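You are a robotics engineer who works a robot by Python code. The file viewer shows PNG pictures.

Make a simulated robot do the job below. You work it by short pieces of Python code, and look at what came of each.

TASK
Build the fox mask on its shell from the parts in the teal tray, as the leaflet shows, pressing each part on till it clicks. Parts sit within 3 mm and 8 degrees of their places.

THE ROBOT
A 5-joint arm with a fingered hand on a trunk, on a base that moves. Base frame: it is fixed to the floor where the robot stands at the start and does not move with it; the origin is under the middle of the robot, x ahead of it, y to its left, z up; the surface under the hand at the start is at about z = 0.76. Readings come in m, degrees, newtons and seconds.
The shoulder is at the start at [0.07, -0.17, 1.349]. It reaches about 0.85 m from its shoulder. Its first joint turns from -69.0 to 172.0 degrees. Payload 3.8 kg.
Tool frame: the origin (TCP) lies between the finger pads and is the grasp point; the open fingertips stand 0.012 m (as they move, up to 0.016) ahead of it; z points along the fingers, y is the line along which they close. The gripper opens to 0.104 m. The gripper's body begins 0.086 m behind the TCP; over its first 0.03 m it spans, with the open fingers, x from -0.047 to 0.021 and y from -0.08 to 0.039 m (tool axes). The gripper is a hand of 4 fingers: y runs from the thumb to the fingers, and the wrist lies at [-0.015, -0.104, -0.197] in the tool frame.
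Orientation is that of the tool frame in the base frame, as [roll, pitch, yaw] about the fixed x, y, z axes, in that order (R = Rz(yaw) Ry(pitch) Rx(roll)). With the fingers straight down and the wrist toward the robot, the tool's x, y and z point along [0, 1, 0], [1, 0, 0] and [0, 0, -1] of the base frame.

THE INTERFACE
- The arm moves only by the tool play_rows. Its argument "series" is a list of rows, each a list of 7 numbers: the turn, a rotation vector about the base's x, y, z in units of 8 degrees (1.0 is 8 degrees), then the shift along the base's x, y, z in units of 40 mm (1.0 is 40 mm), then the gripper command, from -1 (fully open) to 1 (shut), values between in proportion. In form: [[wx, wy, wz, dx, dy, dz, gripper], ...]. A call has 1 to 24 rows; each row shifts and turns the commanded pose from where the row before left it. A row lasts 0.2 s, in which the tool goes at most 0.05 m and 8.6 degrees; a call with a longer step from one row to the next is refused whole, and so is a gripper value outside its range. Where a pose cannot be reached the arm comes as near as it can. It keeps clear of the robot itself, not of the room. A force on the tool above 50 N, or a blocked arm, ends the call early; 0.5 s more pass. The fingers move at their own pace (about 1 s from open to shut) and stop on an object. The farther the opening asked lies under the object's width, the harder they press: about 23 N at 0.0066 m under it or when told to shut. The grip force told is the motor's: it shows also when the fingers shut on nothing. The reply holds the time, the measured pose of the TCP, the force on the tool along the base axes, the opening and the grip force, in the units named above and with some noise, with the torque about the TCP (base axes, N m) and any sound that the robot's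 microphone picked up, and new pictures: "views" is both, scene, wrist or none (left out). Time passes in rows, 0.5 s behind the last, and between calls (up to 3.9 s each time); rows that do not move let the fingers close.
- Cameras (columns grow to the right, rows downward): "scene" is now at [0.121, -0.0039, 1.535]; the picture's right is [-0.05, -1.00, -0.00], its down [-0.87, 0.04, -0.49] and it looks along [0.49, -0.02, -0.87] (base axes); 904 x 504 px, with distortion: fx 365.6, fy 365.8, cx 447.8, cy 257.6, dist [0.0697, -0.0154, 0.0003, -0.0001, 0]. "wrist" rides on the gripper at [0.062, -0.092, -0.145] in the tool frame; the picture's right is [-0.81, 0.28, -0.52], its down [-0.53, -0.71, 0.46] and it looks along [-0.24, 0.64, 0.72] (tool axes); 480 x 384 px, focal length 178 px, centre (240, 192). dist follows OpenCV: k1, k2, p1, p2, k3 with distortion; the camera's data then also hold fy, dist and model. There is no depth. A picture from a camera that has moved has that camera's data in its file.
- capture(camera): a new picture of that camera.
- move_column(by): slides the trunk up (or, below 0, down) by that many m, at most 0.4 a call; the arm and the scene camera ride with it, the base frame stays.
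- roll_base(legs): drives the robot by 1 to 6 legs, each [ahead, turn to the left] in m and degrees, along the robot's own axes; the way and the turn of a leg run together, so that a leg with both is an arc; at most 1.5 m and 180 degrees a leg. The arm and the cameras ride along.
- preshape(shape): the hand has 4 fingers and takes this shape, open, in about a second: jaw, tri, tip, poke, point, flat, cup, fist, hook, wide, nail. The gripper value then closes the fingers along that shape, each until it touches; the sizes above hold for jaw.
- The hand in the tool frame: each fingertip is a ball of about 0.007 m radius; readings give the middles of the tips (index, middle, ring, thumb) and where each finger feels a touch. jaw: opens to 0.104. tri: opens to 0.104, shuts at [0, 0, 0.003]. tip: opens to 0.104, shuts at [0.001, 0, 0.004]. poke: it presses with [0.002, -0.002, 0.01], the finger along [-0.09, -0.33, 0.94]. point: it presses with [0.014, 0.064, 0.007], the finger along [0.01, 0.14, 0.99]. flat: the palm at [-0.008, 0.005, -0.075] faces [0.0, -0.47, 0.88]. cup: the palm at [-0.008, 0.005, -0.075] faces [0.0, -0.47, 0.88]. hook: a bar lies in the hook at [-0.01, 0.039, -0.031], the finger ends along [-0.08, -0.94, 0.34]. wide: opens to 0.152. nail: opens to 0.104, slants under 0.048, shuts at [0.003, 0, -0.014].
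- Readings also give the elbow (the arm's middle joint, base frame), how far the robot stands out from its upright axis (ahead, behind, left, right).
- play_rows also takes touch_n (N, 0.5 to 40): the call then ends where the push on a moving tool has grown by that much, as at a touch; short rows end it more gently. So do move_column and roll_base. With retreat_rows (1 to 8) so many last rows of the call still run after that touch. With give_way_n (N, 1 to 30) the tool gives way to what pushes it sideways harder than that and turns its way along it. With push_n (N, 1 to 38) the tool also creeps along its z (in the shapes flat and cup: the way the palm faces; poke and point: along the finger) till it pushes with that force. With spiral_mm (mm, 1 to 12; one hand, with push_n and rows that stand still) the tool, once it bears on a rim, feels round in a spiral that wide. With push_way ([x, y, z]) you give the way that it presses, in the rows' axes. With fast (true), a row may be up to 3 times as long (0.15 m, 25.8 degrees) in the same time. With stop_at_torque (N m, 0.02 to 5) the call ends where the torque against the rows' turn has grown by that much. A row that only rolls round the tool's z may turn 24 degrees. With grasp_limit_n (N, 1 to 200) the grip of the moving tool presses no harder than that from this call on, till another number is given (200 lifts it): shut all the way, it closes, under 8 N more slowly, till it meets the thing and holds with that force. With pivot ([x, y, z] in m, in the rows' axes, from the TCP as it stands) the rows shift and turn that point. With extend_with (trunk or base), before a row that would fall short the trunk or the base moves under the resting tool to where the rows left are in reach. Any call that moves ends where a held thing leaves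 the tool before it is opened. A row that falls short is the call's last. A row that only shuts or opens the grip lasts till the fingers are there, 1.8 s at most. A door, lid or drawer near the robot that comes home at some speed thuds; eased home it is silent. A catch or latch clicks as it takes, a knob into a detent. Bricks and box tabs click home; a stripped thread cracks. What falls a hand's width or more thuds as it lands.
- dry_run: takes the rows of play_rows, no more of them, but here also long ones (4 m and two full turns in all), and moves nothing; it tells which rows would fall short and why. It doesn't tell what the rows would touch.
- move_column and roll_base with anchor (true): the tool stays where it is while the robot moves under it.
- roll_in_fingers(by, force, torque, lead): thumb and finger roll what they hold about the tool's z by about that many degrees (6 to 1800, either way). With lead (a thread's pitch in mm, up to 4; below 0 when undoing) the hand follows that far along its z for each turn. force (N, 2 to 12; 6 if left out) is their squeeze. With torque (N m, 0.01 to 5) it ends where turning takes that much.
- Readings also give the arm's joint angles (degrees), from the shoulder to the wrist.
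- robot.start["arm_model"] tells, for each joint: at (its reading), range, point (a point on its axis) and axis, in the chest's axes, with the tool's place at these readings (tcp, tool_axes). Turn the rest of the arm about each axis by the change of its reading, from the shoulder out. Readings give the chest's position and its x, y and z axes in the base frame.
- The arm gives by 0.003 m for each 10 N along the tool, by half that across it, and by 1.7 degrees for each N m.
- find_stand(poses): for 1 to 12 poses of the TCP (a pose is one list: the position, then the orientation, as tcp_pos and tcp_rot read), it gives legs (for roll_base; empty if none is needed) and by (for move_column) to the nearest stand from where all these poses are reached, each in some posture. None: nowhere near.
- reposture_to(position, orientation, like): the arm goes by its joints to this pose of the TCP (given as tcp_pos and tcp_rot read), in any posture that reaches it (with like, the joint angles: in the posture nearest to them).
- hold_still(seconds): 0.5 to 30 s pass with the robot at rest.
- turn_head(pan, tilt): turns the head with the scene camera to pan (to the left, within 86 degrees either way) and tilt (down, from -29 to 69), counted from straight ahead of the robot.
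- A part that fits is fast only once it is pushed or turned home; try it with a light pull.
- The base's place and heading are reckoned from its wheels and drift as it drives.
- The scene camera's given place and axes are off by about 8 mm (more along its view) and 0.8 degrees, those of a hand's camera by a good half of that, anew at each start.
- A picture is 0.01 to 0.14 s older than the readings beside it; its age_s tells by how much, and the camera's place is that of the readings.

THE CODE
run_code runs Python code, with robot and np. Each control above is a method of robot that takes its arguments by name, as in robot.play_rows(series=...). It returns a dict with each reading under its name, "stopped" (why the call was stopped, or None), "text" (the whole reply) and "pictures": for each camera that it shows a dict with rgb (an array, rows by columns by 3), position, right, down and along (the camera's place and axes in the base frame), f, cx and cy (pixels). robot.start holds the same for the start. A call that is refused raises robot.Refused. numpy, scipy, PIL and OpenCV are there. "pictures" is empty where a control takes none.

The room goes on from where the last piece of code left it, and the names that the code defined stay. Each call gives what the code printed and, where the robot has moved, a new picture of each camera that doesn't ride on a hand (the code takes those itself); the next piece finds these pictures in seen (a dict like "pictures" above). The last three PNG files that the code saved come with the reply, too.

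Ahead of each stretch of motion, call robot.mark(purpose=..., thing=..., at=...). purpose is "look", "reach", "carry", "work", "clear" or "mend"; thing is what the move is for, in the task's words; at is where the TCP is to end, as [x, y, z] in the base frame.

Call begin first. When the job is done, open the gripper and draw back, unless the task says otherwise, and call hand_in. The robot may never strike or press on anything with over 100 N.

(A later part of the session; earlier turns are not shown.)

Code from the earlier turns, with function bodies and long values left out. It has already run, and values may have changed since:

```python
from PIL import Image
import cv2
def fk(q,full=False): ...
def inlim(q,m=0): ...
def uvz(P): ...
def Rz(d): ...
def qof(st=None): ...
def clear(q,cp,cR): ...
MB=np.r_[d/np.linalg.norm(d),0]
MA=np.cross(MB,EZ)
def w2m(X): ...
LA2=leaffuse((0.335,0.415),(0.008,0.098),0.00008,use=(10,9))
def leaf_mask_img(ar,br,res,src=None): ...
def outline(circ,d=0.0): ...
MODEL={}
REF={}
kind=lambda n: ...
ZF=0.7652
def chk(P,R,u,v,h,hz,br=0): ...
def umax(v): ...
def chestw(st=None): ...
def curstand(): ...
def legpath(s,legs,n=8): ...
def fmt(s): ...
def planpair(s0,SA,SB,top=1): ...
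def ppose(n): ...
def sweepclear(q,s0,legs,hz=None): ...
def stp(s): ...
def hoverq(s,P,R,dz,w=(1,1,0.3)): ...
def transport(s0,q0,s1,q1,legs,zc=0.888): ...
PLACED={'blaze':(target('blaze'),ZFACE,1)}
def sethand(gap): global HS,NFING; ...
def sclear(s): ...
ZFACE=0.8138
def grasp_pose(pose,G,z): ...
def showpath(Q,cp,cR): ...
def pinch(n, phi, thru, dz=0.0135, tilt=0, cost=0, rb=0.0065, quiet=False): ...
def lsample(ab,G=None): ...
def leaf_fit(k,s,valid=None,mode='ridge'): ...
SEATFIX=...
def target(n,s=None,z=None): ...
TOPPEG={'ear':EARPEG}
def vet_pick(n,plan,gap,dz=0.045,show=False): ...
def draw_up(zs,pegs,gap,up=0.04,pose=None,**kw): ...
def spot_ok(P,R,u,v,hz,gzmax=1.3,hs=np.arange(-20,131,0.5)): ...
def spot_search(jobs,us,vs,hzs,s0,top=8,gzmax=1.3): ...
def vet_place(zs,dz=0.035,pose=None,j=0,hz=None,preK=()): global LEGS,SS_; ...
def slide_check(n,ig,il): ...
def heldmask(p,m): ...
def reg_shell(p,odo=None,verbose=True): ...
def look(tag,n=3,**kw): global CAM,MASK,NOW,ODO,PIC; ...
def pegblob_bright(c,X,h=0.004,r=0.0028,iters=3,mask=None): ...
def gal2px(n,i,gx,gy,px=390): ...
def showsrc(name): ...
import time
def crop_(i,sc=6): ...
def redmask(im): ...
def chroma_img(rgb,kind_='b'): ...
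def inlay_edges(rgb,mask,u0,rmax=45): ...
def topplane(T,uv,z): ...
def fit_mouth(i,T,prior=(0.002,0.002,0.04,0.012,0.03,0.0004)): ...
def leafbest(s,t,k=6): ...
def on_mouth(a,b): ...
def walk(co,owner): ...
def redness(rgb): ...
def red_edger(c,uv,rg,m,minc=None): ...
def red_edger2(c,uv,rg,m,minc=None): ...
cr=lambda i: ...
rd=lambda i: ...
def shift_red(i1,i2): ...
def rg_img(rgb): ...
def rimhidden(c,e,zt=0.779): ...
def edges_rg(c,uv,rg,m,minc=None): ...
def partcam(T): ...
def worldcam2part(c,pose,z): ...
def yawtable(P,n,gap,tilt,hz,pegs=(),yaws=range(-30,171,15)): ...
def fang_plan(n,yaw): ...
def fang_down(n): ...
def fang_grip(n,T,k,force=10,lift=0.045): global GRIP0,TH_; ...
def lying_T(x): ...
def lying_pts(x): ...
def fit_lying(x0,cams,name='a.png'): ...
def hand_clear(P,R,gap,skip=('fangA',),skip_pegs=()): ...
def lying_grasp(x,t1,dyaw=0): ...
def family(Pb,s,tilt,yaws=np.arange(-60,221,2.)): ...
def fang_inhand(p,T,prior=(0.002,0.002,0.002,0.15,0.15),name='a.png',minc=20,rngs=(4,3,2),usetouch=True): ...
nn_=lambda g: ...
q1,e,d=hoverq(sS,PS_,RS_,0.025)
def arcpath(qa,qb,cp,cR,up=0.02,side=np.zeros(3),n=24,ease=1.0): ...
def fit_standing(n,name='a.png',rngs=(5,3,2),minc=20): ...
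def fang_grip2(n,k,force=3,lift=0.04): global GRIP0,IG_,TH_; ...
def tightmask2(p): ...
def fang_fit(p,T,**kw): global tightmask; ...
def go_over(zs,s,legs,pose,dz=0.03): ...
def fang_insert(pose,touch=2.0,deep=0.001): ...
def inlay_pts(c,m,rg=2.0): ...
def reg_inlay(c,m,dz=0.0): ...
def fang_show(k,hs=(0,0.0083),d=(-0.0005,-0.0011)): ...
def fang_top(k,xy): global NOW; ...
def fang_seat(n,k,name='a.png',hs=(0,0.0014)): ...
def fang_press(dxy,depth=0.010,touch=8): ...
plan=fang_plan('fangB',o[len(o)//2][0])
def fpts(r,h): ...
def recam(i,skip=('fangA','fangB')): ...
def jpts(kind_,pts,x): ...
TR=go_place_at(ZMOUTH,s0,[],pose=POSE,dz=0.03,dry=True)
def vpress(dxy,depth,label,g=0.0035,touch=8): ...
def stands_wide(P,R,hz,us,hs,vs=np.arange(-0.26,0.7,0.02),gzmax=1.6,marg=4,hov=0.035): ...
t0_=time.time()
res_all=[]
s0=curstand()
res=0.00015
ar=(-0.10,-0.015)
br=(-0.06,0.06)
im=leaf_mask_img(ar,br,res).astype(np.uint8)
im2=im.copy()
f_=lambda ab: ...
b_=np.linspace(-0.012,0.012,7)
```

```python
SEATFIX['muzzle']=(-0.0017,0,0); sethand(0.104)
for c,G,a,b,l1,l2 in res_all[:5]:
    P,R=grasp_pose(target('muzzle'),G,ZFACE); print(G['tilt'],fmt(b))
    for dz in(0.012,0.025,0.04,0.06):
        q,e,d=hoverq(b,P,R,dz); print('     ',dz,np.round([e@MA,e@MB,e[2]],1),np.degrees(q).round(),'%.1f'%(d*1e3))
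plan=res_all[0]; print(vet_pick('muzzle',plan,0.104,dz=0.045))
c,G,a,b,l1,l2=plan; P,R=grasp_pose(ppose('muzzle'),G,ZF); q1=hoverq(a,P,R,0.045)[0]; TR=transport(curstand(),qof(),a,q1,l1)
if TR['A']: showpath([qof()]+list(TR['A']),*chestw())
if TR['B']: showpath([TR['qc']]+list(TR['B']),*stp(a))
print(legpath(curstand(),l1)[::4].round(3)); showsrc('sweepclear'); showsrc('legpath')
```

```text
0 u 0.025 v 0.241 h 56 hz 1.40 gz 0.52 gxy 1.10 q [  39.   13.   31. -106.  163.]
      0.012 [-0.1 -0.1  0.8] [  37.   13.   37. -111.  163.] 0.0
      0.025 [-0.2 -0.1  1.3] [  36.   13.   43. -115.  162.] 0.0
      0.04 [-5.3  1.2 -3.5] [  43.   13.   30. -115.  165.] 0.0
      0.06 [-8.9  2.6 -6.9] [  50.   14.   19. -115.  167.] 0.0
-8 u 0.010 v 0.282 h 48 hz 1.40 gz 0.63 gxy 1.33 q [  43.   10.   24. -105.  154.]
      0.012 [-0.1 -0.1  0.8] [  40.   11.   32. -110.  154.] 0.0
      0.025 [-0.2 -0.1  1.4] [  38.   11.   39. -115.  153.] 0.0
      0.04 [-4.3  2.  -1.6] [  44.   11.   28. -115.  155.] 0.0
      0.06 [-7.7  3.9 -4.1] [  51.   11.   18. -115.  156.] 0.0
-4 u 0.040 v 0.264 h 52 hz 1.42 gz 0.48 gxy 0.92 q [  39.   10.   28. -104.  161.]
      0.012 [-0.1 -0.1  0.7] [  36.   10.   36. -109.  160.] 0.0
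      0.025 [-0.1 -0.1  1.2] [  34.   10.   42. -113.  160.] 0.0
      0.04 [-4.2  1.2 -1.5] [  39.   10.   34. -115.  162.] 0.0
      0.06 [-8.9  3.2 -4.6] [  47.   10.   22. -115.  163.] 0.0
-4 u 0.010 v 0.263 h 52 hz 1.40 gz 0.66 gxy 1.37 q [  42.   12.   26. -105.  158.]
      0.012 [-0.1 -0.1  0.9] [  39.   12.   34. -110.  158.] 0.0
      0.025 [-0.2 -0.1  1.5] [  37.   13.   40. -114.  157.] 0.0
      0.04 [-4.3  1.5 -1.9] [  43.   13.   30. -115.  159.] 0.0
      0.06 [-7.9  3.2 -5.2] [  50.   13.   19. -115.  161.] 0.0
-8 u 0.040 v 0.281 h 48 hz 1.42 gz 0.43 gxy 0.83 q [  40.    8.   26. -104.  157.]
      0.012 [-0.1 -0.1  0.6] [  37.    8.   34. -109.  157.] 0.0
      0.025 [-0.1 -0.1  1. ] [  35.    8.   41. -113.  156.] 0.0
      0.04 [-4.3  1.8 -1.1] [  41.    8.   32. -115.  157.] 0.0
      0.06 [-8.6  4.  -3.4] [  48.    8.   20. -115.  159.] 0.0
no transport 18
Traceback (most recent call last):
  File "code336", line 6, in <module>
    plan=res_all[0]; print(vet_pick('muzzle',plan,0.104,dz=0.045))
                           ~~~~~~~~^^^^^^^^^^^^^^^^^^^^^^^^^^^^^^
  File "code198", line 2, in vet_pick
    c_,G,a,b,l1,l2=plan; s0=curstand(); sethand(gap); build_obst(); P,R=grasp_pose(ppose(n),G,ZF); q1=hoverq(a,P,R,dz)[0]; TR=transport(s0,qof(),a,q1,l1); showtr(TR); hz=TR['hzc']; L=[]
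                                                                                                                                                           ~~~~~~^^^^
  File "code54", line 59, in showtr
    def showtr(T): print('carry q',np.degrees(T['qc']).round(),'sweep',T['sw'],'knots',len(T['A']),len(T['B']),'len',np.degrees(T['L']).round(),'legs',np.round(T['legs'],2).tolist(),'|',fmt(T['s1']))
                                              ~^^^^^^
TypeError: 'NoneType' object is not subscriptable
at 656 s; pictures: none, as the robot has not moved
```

```python
c,G,a,b,l1,l2=plan; P,R=grasp_pose(ppose('muzzle'),G,ZF); s0=curstand(); sethand(0.104)
for dz in(0.045,0.06,0.075,0.09):
    qc,e,d=hoverq(a,P,R,dz); print(dz,np.degrees(qc).round(),e.round(1),'sweep',sweepclear(qc,s0,l1,1.40),'at start',uvz(stp(s0)[1]@fk(qc)[0]+stp(s0)[0]).round(3),'end',{k:round(v,3) for k,v in clear(qc,*stp(a)).items()})
showsrc('sweepclear'); showsrc('armpath'); print(legpath(s0,l1)[::3].round(3))
```

```text
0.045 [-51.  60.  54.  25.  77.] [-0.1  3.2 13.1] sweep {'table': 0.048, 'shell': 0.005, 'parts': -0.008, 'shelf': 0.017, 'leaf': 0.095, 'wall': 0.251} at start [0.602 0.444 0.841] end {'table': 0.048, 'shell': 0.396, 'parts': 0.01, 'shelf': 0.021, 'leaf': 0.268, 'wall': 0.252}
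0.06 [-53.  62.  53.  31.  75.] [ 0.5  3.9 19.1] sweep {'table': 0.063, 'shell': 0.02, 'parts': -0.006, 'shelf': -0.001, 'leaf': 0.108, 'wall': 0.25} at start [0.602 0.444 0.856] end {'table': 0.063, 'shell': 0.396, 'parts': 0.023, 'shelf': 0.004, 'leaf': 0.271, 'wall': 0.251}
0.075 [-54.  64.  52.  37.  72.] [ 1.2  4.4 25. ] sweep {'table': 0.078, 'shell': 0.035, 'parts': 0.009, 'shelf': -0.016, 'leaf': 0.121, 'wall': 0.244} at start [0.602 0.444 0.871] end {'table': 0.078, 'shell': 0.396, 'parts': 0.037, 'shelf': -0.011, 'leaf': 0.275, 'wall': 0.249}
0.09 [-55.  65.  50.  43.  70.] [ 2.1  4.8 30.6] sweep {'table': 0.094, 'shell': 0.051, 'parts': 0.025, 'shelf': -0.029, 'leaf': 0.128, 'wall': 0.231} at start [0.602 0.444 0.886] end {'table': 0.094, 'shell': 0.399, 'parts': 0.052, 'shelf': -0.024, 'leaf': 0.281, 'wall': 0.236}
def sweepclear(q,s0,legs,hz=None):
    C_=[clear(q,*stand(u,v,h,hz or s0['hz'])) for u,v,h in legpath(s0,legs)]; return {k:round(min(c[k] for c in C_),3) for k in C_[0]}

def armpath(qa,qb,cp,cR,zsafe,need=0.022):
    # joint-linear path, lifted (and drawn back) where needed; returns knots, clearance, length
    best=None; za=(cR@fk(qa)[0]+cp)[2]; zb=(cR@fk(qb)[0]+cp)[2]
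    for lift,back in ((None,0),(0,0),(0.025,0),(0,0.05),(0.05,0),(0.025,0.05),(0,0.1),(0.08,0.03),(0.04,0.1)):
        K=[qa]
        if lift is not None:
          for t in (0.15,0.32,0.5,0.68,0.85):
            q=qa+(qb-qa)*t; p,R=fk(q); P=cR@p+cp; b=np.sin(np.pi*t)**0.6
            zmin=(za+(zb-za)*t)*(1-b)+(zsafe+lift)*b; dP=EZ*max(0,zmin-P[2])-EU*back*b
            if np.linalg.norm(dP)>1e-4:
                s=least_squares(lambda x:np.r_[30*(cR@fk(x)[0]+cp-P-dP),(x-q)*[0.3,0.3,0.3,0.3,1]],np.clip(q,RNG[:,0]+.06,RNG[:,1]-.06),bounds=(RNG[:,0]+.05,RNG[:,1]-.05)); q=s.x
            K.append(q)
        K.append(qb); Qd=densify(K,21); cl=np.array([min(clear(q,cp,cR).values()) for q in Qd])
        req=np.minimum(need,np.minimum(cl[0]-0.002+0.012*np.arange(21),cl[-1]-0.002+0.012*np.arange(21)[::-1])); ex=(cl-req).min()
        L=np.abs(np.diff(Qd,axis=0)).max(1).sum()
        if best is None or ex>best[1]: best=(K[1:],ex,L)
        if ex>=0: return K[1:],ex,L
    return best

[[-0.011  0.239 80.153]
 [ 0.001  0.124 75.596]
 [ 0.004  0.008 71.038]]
at 656 s; pictures: none, as the robot has not moved
```

```python
t0_=time.time(); res_all=[]; s0=curstand()
for phi,t in((-101,-4),(-101,-8),(-101,-12),(-101,0),(-105,-4)):
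    G=pinch('muzzle',phi,(-0.001,0),dz=0.0315,tilt=t,quiet=True); sethand(0.104); P,R=grasp_pose(ppose('muzzle'),G,ZF)
    for hz in(1.40,1.44):
        SA=stands_wide(P,R,hz,np.arange(-0.13,0.016,0.015),np.arange(40,100,2.),gzmax=1.9,marg=8)
        SB=stands_wide(*grasp_pose(target('muzzle'),G,ZFACE),hz,np.arange(-0.11,0.05,0.015),np.arange(36,75,2.),gzmax=1.3,marg=8.5)
        for s in SA: s['sh']=clear(hoverq(s,P,R,0.045)[0],*stp(s))['shelf']
        SA=[s for s in SA if s['sh']>0.035 and sclear(s)>0.026]; SB=[s for s in SB if sclear(s)>0.026]
        if SA and SB:
            for c,a,b,l1,l2 in planpair(s0,SA,SB,1): res_all.append((c,G,a,b,l1,l2))
res_all.sort(key=lambda a:a[0])
for c,G,a,b,l1,l2 in res_all: print(round(c,2),'phi',G['phi'],'tilt',G['tilt'],'shelf %.0f'%(a['sh']*1e3),'\n   pick ',fmt(a),np.round(l1,2).tolist(),'\n   place',fmt(b),np.round(l2,2).tolist())
print(time.time()-t0_)
```

```text
1.65 phi -101 tilt -12 shelf 57 
   pick  u -0.025 v 0.068 h 56 hz 1.40 gz 1.56 gxy 1.87 q [-39.  51.  49.  13.  58.] [[-0.17, -24.15]] 
   place u 0.010 v 0.303 h 44 hz 1.40 gz 0.62 gxy 1.34 q [  44.    9.   22. -105.  150.] [[0.17, 18.01], [0.07, -30.01]]
1.72 phi -101 tilt -8 shelf 64 
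   pick  u -0.010 v -0.056 h 64 hz 1.40 gz 1.17 gxy 1.58 q [-40.  52.  58.   3.  68.] [[-0.3, -16.15]] 
   place u 0.010 v 0.282 h 48 hz 1.40 gz 0.63 gxy 1.34 q [  43.   10.   24. -105.  154.] [[0.21, 15.01], [0.13, -31.01]]
1.76 phi -101 tilt -12 shelf 66 
   pick  u -0.010 v 0.010 h 62 hz 1.44 gz 1.23 gxy 1.70 q [-32.  45.  41.  12.  55.] [[-0.23, -18.15]] 
   place u 0.025 v 0.349 h 42 hz 1.44 gz 0.36 gxy 0.66 q [  35.    8.   32. -105.  150.] [[0.22, 15.01], [0.13, -35.01]]
1.77 phi -101 tilt -4 shelf 44 
   pick  u 0.005 v -0.103 h 68 hz 1.40 gz 1.20 gxy 1.56 q [-41.  52.  59.   3.  74.] [[-0.34, -12.15]] 
   place u 0.010 v 0.263 h 52 hz 1.40 gz 0.66 gxy 1.37 q [  42.   12.   26. -105.  158.] [[0.23, 12.01], [0.14, -28.01]]
1.8 phi -101 tilt -8 shelf 59 
   pick  u 0.005 v -0.072 h 68 hz 1.44 gz 0.99 gxy 1.50 q [-33.  45.  46.   7.  63.] [[-0.31, -12.15]] 
   place u 0.025 v 0.326 h 46 hz 1.44 gz 0.41 gxy 0.75 q [  34.    9.   32. -104.  154.] [[0.27, 9.01], [0.13, -31.01]]
1.81 phi -105 tilt -4 shelf 50 
   pick  u 0.005 v -0.075 h 70 hz 1.44 gz 1.15 gxy 1.61 q [-34.  45.  43.  10.  70.] [[-0.32, -10.15]] 
   place u 0.025 v 0.335 h 46 hz 1.44 gz 0.32 gxy 0.65 q [  31.    9.   39. -106.  160.] [[0.27, 6.01], [0.14, -30.01]]
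1.81 phi -101 tilt -4 shelf 38 
   pick  u 0.005 v -0.044 h 70 hz 1.44 gz 1.67 gxy 1.98 q [-34.  44.  36.  20.  66.] [[-0.28, -10.15]] 
   place u 0.040 v 0.304 h 50 hz 1.44 gz 0.34 gxy 0.68 q [  31.   10.   38. -106.  160.] [[0.21, 0.01], [0.14, -20.01]]
1.86 phi -105 tilt -4 shelf 40 
   pick  u -0.010 v -0.041 h 64 hz 1.40 gz 1.35 gxy 1.66 q [-41.  52.  55.   7.  74.] [[-0.28, -16.15]] 
   place u -0.020 v 0.301 h 48 hz 1.40 gz 0.81 gxy 1.70 q [  43.   13.   24. -104.  157.] [[0.24, 24.01], [0.11, -40.01]]
2.04 phi -101 tilt 0 shelf 50 
   pick  u 0.005 v -0.231 h 84 hz 1.40 gz 1.31 gxy 1.82 q [-39.  51.  46.   8.  88.] [[-0.2, -14.99], [-0.27, 18.84]] 
   place u 0.025 v 0.241 h 56 hz 1.40 gz 0.52 gxy 1.10 q [  39.   13.   31. -106.  163.] [[0.08, -5.99], [0.4, -22.01]]
103.2402548789978
at 656 s; pictures: none, as the robot has not moved
```

```python
for nme in ['vet_pick','go_pick','go_pick_via','do_pick']:
    showsrc(nme)
```

```text
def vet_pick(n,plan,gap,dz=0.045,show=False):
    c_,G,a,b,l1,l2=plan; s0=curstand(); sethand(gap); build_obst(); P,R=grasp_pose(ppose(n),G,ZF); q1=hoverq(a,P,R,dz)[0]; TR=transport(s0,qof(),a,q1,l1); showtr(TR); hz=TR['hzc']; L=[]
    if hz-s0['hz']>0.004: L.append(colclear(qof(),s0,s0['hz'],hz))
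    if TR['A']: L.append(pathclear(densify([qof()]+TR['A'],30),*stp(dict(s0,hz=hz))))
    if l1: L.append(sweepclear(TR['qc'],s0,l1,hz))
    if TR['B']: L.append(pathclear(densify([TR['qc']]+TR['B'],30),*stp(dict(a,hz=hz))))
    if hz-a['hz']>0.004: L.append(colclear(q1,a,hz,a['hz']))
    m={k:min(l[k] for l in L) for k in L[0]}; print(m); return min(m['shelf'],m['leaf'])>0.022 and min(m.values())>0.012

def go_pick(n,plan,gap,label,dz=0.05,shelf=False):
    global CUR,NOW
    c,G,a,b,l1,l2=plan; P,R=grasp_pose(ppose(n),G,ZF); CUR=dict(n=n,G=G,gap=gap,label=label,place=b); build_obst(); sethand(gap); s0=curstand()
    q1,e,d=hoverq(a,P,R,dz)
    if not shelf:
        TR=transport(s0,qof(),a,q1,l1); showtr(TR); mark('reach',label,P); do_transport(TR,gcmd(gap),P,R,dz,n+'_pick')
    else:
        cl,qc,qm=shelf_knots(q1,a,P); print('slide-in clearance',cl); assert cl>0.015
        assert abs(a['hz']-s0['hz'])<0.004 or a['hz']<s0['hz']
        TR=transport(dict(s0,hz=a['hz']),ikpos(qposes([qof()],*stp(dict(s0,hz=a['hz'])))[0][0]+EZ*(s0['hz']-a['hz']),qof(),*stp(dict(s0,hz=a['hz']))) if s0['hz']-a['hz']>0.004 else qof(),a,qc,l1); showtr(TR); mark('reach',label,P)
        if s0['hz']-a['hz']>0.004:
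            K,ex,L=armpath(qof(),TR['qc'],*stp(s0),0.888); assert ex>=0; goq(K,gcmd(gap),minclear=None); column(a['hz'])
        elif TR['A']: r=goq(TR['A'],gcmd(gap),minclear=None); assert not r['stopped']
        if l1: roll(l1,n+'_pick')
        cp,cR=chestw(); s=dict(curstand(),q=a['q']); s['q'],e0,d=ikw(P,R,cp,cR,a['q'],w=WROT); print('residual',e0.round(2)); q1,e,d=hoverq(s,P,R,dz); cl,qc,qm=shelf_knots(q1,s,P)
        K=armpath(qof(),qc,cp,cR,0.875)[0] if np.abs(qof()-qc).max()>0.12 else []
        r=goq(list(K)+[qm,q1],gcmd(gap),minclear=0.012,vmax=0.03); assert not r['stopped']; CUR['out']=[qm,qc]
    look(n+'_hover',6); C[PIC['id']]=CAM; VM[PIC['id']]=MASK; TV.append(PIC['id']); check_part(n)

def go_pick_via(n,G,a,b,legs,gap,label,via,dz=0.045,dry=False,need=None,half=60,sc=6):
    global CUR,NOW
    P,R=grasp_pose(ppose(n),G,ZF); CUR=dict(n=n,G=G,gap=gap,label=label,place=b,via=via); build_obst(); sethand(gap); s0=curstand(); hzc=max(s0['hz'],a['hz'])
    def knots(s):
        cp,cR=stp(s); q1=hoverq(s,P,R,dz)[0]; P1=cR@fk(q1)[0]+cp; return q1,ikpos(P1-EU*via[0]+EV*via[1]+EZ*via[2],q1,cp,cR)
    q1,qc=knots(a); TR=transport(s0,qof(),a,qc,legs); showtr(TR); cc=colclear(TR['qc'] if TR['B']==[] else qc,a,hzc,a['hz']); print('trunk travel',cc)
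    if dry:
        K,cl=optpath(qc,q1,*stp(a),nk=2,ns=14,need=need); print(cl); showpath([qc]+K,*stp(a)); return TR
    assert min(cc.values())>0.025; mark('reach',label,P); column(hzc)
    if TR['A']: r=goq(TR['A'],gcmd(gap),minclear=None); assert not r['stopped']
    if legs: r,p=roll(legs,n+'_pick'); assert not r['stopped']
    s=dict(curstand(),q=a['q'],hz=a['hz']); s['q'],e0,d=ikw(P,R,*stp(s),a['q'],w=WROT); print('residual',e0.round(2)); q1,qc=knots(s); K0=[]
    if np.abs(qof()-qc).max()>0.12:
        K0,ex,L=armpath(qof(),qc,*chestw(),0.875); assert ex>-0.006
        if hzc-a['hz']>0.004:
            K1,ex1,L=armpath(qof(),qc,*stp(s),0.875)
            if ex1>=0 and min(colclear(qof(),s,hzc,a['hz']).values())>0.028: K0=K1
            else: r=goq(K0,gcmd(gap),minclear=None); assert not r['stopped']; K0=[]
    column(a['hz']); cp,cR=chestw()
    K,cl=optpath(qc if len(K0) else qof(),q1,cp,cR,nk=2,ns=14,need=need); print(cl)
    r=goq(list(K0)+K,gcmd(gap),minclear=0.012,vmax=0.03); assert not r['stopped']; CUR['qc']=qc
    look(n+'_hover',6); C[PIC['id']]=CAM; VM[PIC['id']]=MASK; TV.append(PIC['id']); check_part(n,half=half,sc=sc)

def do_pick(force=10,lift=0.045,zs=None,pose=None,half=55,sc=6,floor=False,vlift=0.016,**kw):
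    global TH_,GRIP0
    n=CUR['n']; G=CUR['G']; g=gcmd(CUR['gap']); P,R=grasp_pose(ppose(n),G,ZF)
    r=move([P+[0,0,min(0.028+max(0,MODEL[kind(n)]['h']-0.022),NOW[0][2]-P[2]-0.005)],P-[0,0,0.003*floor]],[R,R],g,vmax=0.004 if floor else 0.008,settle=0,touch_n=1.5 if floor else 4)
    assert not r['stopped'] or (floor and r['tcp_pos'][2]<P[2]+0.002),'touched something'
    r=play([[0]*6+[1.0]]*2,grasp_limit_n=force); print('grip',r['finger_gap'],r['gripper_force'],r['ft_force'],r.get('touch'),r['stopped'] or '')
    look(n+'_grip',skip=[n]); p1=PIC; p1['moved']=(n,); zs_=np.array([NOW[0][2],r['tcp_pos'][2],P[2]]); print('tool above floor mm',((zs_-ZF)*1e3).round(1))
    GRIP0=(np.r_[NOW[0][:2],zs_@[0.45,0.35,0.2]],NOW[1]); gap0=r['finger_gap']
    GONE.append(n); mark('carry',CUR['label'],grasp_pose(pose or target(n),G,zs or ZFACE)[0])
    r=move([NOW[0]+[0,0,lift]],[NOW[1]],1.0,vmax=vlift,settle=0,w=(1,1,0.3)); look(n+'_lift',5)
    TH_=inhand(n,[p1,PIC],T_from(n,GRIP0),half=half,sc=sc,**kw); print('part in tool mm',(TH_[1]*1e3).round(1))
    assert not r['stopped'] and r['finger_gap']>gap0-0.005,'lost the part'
at 656 s; pictures: none, as the robot has not moved
```

```python
for nme in ['transport','do_transport','showtr','arcpath','optpath','showpath','sweepclear','pathclear','colclear']:
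    showsrc(nme)
```

```text
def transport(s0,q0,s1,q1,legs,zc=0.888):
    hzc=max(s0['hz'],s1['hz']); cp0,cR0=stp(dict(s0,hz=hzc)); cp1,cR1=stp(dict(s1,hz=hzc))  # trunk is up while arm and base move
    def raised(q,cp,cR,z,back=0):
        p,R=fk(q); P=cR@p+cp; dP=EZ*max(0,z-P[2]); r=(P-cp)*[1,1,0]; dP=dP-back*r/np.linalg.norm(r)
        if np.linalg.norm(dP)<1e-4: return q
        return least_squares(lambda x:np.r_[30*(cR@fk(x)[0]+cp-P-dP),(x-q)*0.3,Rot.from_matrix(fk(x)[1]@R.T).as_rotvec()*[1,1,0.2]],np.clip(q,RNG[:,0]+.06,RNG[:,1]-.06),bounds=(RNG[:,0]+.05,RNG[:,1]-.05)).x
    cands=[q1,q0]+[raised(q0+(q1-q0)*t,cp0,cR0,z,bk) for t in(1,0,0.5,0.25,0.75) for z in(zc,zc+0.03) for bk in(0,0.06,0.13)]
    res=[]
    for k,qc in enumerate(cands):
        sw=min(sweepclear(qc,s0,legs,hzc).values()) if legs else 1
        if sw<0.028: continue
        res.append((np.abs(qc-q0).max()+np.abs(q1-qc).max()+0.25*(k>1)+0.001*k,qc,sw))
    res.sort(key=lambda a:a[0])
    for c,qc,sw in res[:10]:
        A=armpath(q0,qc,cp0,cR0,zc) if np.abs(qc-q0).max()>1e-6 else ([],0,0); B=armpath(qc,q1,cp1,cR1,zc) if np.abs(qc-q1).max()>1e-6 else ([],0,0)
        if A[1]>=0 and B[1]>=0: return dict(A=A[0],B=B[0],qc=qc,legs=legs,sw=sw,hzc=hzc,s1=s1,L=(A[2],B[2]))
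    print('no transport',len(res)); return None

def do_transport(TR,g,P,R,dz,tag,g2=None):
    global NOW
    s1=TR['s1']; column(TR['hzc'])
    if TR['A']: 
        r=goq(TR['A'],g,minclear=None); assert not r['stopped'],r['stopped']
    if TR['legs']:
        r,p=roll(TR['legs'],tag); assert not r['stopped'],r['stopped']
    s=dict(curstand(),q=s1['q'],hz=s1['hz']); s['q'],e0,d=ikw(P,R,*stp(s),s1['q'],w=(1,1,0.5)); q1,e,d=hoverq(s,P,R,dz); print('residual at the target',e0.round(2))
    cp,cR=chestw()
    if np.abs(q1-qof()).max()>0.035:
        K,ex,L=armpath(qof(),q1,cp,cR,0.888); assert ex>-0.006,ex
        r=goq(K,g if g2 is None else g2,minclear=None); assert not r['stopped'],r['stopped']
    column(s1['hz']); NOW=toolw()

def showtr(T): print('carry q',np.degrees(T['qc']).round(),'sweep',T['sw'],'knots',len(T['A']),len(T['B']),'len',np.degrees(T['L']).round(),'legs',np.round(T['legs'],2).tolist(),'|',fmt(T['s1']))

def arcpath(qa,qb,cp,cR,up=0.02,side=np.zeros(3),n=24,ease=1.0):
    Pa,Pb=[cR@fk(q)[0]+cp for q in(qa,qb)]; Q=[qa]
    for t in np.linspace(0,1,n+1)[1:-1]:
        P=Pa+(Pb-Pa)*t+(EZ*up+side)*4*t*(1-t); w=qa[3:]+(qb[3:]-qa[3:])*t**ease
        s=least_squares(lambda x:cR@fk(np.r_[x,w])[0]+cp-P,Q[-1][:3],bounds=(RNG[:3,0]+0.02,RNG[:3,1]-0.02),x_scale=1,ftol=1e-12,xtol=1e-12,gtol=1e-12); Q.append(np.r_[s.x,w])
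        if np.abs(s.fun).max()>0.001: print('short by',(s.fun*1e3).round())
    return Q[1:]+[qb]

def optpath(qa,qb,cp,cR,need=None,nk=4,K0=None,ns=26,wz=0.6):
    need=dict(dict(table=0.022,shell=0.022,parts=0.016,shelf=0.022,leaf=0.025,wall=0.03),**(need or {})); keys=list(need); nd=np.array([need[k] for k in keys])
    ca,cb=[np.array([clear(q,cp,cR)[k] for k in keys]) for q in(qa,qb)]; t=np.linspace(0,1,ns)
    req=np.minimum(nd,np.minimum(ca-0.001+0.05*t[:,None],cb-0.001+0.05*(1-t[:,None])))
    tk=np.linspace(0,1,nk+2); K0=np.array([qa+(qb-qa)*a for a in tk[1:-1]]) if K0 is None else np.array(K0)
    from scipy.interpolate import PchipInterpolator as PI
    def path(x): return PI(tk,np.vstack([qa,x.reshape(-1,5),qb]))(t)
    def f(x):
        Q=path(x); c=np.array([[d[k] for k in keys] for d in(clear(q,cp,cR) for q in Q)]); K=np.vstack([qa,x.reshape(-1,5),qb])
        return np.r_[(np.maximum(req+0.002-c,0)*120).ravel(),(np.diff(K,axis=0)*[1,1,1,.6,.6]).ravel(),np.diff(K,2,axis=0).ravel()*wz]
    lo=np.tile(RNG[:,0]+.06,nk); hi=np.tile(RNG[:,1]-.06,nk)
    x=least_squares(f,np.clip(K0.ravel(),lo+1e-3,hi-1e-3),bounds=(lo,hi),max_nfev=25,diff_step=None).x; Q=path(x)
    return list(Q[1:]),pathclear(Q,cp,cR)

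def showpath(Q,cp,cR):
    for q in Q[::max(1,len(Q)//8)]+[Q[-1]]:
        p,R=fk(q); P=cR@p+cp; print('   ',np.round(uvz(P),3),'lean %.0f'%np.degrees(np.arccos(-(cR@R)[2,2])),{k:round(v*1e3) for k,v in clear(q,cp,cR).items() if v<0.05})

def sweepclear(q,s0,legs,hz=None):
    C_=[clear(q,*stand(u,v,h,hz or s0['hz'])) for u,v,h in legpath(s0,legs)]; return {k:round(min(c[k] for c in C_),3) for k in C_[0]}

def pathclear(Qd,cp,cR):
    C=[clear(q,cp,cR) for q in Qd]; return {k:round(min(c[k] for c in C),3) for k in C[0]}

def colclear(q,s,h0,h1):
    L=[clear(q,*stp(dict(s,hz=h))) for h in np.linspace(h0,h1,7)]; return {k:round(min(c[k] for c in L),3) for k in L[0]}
at 656 s; pictures: none, as the robot has not moved
```

```python
for nme in ['go_place_at','go_over','outpath','press','pull','release','hoverq','armpath']:
    showsrc(nme)
```

```text
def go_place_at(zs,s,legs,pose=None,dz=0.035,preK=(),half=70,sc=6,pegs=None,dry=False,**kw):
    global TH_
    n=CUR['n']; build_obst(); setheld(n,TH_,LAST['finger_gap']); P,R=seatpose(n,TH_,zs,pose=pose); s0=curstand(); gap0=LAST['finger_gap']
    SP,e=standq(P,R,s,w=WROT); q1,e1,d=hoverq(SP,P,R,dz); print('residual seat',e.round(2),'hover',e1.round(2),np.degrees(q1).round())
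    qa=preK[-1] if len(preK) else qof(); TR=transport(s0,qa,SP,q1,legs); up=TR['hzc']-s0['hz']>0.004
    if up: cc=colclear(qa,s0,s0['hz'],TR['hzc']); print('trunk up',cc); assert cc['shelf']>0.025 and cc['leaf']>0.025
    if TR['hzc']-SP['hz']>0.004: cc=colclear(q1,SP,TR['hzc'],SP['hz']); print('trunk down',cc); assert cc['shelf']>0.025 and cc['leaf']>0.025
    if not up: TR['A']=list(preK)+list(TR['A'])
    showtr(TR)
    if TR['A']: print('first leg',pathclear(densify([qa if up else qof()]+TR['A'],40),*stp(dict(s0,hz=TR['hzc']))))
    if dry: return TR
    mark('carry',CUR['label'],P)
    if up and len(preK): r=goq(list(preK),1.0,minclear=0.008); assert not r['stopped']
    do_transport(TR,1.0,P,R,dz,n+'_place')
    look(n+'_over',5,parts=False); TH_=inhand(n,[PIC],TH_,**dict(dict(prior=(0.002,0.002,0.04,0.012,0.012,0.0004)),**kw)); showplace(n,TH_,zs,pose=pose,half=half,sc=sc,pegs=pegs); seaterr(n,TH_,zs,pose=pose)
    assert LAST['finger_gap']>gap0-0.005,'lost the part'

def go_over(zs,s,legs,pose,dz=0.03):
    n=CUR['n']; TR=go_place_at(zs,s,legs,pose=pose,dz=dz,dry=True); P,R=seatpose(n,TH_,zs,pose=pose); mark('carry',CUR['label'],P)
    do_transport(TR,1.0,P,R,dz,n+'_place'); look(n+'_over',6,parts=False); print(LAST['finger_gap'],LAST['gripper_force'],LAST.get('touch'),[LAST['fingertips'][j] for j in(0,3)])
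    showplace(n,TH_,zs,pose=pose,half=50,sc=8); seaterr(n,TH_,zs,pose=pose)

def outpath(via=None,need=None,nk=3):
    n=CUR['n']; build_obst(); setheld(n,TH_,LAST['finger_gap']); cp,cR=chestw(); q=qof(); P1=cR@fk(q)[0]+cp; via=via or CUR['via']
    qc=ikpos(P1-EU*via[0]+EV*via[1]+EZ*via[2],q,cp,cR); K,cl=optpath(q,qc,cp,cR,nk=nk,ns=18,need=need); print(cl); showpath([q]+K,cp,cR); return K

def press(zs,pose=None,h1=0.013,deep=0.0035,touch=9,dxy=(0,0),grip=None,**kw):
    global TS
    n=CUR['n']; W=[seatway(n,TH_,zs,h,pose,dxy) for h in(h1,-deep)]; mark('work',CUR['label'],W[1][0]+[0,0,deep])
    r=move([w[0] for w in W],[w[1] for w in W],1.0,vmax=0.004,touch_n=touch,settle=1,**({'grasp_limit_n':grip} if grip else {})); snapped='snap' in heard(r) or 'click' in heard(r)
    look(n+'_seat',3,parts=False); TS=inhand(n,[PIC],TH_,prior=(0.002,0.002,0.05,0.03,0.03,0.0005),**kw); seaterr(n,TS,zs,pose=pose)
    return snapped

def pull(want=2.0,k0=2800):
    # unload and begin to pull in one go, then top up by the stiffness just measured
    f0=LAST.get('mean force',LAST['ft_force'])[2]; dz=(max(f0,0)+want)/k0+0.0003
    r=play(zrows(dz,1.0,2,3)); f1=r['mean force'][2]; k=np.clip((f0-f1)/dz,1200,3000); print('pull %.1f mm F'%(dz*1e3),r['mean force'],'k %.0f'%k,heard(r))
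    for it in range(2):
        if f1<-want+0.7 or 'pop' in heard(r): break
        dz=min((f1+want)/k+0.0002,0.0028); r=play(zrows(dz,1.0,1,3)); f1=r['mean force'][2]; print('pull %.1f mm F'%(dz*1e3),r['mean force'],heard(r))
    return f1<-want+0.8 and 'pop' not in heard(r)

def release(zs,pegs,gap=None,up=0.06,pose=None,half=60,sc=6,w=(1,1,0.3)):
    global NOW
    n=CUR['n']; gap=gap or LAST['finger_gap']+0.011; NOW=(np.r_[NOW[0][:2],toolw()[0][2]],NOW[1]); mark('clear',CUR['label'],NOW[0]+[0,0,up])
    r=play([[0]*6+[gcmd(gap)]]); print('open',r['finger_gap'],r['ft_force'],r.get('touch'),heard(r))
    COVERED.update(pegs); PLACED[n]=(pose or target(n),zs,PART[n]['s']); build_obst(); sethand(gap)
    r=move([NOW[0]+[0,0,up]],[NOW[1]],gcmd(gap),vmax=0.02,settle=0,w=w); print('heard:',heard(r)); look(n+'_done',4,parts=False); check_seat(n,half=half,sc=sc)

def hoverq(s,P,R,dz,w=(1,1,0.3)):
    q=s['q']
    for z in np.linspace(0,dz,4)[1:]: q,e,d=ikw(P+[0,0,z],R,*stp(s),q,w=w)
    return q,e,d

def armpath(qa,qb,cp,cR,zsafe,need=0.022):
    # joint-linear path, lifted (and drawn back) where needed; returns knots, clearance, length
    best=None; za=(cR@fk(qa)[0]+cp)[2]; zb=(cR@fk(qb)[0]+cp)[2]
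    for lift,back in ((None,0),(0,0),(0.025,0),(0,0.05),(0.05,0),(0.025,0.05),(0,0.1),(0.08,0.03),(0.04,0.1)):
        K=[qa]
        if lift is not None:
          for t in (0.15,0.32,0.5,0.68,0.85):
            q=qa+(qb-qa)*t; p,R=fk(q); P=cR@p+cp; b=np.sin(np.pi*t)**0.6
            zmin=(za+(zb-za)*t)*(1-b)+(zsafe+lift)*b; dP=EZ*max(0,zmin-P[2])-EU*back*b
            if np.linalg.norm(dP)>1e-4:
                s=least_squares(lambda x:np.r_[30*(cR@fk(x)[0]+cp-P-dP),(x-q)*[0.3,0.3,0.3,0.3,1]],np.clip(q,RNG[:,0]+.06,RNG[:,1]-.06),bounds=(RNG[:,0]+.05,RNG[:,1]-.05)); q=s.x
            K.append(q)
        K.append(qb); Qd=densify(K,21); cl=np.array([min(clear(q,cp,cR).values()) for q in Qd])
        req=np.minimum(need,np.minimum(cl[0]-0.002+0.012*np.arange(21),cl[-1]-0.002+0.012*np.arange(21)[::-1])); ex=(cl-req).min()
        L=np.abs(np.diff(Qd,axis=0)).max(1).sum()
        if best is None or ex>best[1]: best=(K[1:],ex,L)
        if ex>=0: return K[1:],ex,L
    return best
at 656 s; pictures: none, as the robot has not moved
```

```python
for i,(c_,G_,a_,b_,l1_,l2_) in enumerate(res_all[:8]):
    print(i,round(c_,2),{k:(np.round(v,3) if not isinstance(v,str) else v) for k,v in G_.items() if k in('phi','tilt','w','dz','thru','c')})
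    print('   pick',{k:(np.round(np.degrees(v),0) if k=='q' else np.round(v,3)) for k,v in a_.items()},l1_)
    print('   place',{k:(np.round(np.degrees(v),0) if k=='q' else np.round(v,3)) for k,v in b_.items()},l2_)
print(curstand(),np.degrees(qof()).round(0))
from PIL import Image
r_=robot.capture(camera='scene'); im_=r_['pictures']['scene']['rgb'] if 'pictures' in r_ else r_['rgb']
Image.fromarray(im_).resize((1808,1008),Image.LANCZOS).save('a.png')
r_=robot.capture(camera='wrist'); im_=r_['pictures']['wrist']['rgb'] if 'pictures' in r_ else r_['rgb']
Image.fromarray(im_).resize((1440,1152),Image.LANCZOS).save('b.png')
```

```text
0 1.65 {'phi': np.int64(-101), 'dz': np.float64(0.032), 'tilt': np.int64(-12), 'w': np.float64(0.09)}
   pick {'u': np.float64(-0.025), 'v': np.float64(0.068), 'h': np.float64(56.0), 'q': array([-39.,  51.,  49.,  13.,  58.]), 'gz': np.float64(1.556), 'gxy': np.float64(1.868), 'hz': np.float64(1.4), 'sh': np.float64(0.057)} [[-0.17311418527976036, -24.15313851894743]]
   place {'u': np.float64(0.01), 'v': np.float64(0.303), 'h': np.float64(44.0), 'q': array([  44.,    9.,   22., -105.,  150.]), 'gz': np.float64(0.616), 'gxy': np.float64(1.341), 'hz': np.float64(1.4)} [[0.17087209806018705, 18.01], [0.06789971115590733, -30.01]]
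1 1.72 {'phi': np.int64(-101), 'dz': np.float64(0.032), 'tilt': np.int64(-8), 'w': np.float64(0.09)}
   pick {'u': np.float64(-0.01), 'v': np.float64(-0.056), 'h': np.float64(64.0), 'q': array([-40.,  52.,  58.,   3.,  68.]), 'gz': np.float64(1.169), 'gxy': np.float64(1.576), 'hz': np.float64(1.4), 'sh': np.float64(0.064)} [[-0.2961589818636878, -16.15313851894743]]
   place {'u': np.float64(0.01), 'v': np.float64(0.282), 'h': np.float64(48.0), 'q': array([  43.,   10.,   24., -105.,  154.]), 'gz': np.float64(0.632), 'gxy': np.float64(1.338), 'hz': np.float64(1.4)} [[0.20821166686607395, 15.01], [0.13283504365350163, -31.009999999999998]]
2 1.76 {'phi': np.int64(-101), 'dz': np.float64(0.032), 'tilt': np.int64(-12), 'w': np.float64(0.09)}
   pick {'u': np.float64(-0.01), 'v': np.float64(0.01), 'h': np.float64(62.0), 'q': array([-32.,  45.,  41.,  12.,  55.]), 'gz': np.float64(1.229), 'gxy': np.float64(1.701), 'hz': np.float64(1.44), 'sh': np.float64(0.066)} [[-0.23034651729579503, -18.15313851894743]]
   place {'u': np.float64(0.025), 'v': np.float64(0.349), 'h': np.float64(42.0), 'q': array([  35.,    8.,   32., -105.,  150.]), 'gz': np.float64(0.359), 'gxy': np.float64(0.662), 'hz': np.float64(1.44)} [[0.21953410477727192, 15.01], [0.12513353147127562, -35.01]]
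3 1.77 {'phi': np.int64(-101), 'dz': np.float64(0.032), 'tilt': np.int64(-4), 'w': np.float64(0.09)}
   pick {'u': np.float64(0.005), 'v': np.float64(-0.103), 'h': np.float64(68.0), 'q': array([-41.,  52.,  59.,   3.,  74.]), 'gz': np.float64(1.202), 'gxy': np.float64(1.556), 'hz': np.float64(1.4), 'sh': np.float64(0.044)} [[-0.3434734340665068, -12.15313851894743]]
   place {'u': np.float64(0.01), 'v': np.float64(0.263), 'h': np.float64(52.0), 'q': array([  42.,   12.,   26., -105.,  158.]), 'gz': np.float64(0.657), 'gxy': np.float64(1.374), 'hz': np.float64(1.4)} [[0.23039145261823193, 12.01], [0.13852661743485767, -28.009999999999998]]
4 1.8 {'phi': np.int64(-101), 'dz': np.float64(0.032), 'tilt': np.int64(-8), 'w': np.float64(0.09)}
   pick {'u': np.float64(0.005), 'v': np.float64(-0.072), 'h': np.float64(68.0), 'q': array([-33.,  45.,  46.,   7.,  63.]), 'gz': np.float64(0.986), 'gxy': np.float64(1.499), 'hz': np.float64(1.44), 'sh': np.float64(0.059)} [[-0.3124827724779548, -12.15313851894743]]
   place {'u': np.float64(0.025), 'v': np.float64(0.326), 'h': np.float64(46.0), 'q': array([  34.,    9.,   32., -104.,  154.]), 'gz': np.float64(0.411), 'gxy': np.float64(0.748), 'hz': np.float64(1.44)} [[0.2698226087299538, 9.01], [0.13207287565316567, -31.009999999999998]]
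5 1.81 {'phi': np.int64(-105), 'dz': np.float64(0.032), 'tilt': np.int64(-4), 'w': np.float64(0.089)}
   pick {'u': np.float64(0.005), 'v': np.float64(-0.075), 'h': np.float64(70.0), 'q': array([-34.,  45.,  43.,  10.,  70.]), 'gz': np.float64(1.148), 'gxy': np.float64(1.611), 'hz': np.float64(1.44), 'sh': np.float64(0.05)} [[-0.31538760730025445, -10.15313851894743]]
   place {'u': np.float64(0.025), 'v': np.float64(0.335), 'h': np.float64(46.0), 'q': array([  31.,    9.,   39., -106.,  160.]), 'gz': np.float64(0.315), 'gxy': np.float64(0.651), 'hz': np.float64(1.44)} [[0.27471485936619766, 6.01], [0.13919981016666652, -30.009999999999998]]
6 1.81 {'phi': np.int64(-101), 'dz': np.float64(0.032), 'tilt': np.int64(-4), 'w': np.float64(0.09)}
   pick {'u': np.float64(0.005), 'v': np.float64(-0.044), 'h': np.float64(70.0), 'q': array([-34.,  44.,  36.,  20.,  66.]), 'gz': np.float64(1.666), 'gxy': np.float64(1.975), 'hz': np.float64(1.44), 'sh': np.float64(0.038)} [[-0.2842454583772948, -10.15313851894743]]
   place {'u': np.float64(0.04), 'v': np.float64(0.304), 'h': np.float64(50.0), 'q': array([  31.,   10.,   38., -106.,  160.]), 'gz': np.float64(0.339), 'gxy': np.float64(0.675), 'hz': np.float64(1.44)} [[0.21279444878653225, 0.01], [0.1393226793768626, -20.01]]
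7 1.86 {'phi': np.int64(-105), 'dz': np.float64(0.032), 'tilt': np.int64(-4), 'w': np.float64(0.089)}
   pick {'u': np.float64(-0.01), 'v': np.float64(-0.041), 'h': np.float64(64.0), 'q': array([-41.,  52.,  55.,   7.,  74.]), 'gz': np.float64(1.346), 'gxy': np.float64(1.658), 'hz': np.float64(1.4), 'sh': np.float64(0.04)} [[-0.2808742153139059, -16.15313851894743]]
   place {'u': np.float64(-0.02), 'v': np.float64(0.301), 'h': np.float64(48.0), 'q': array([  43.,   13.,   24., -104.,  157.]), 'gz': np.float64(0.808), 'gxy': np.float64(1.704), 'hz': np.float64(1.4)} [[0.2356677688043375, 24.01], [0.11031931260678467, -40.010000000000005]]
{'u': np.float64(-0.011049015591352544), 'v': np.float64(0.23938651145126918), 'h': np.float64(80.15313851894743), 'hz': np.float64(1.3994), 'q': array([-0.6213,  0.8552,  1.9722, -1.3701,  1.8605])} [-36.  49. 113. -78. 107.]
at 656 s; pictures: a.png, b.png
```

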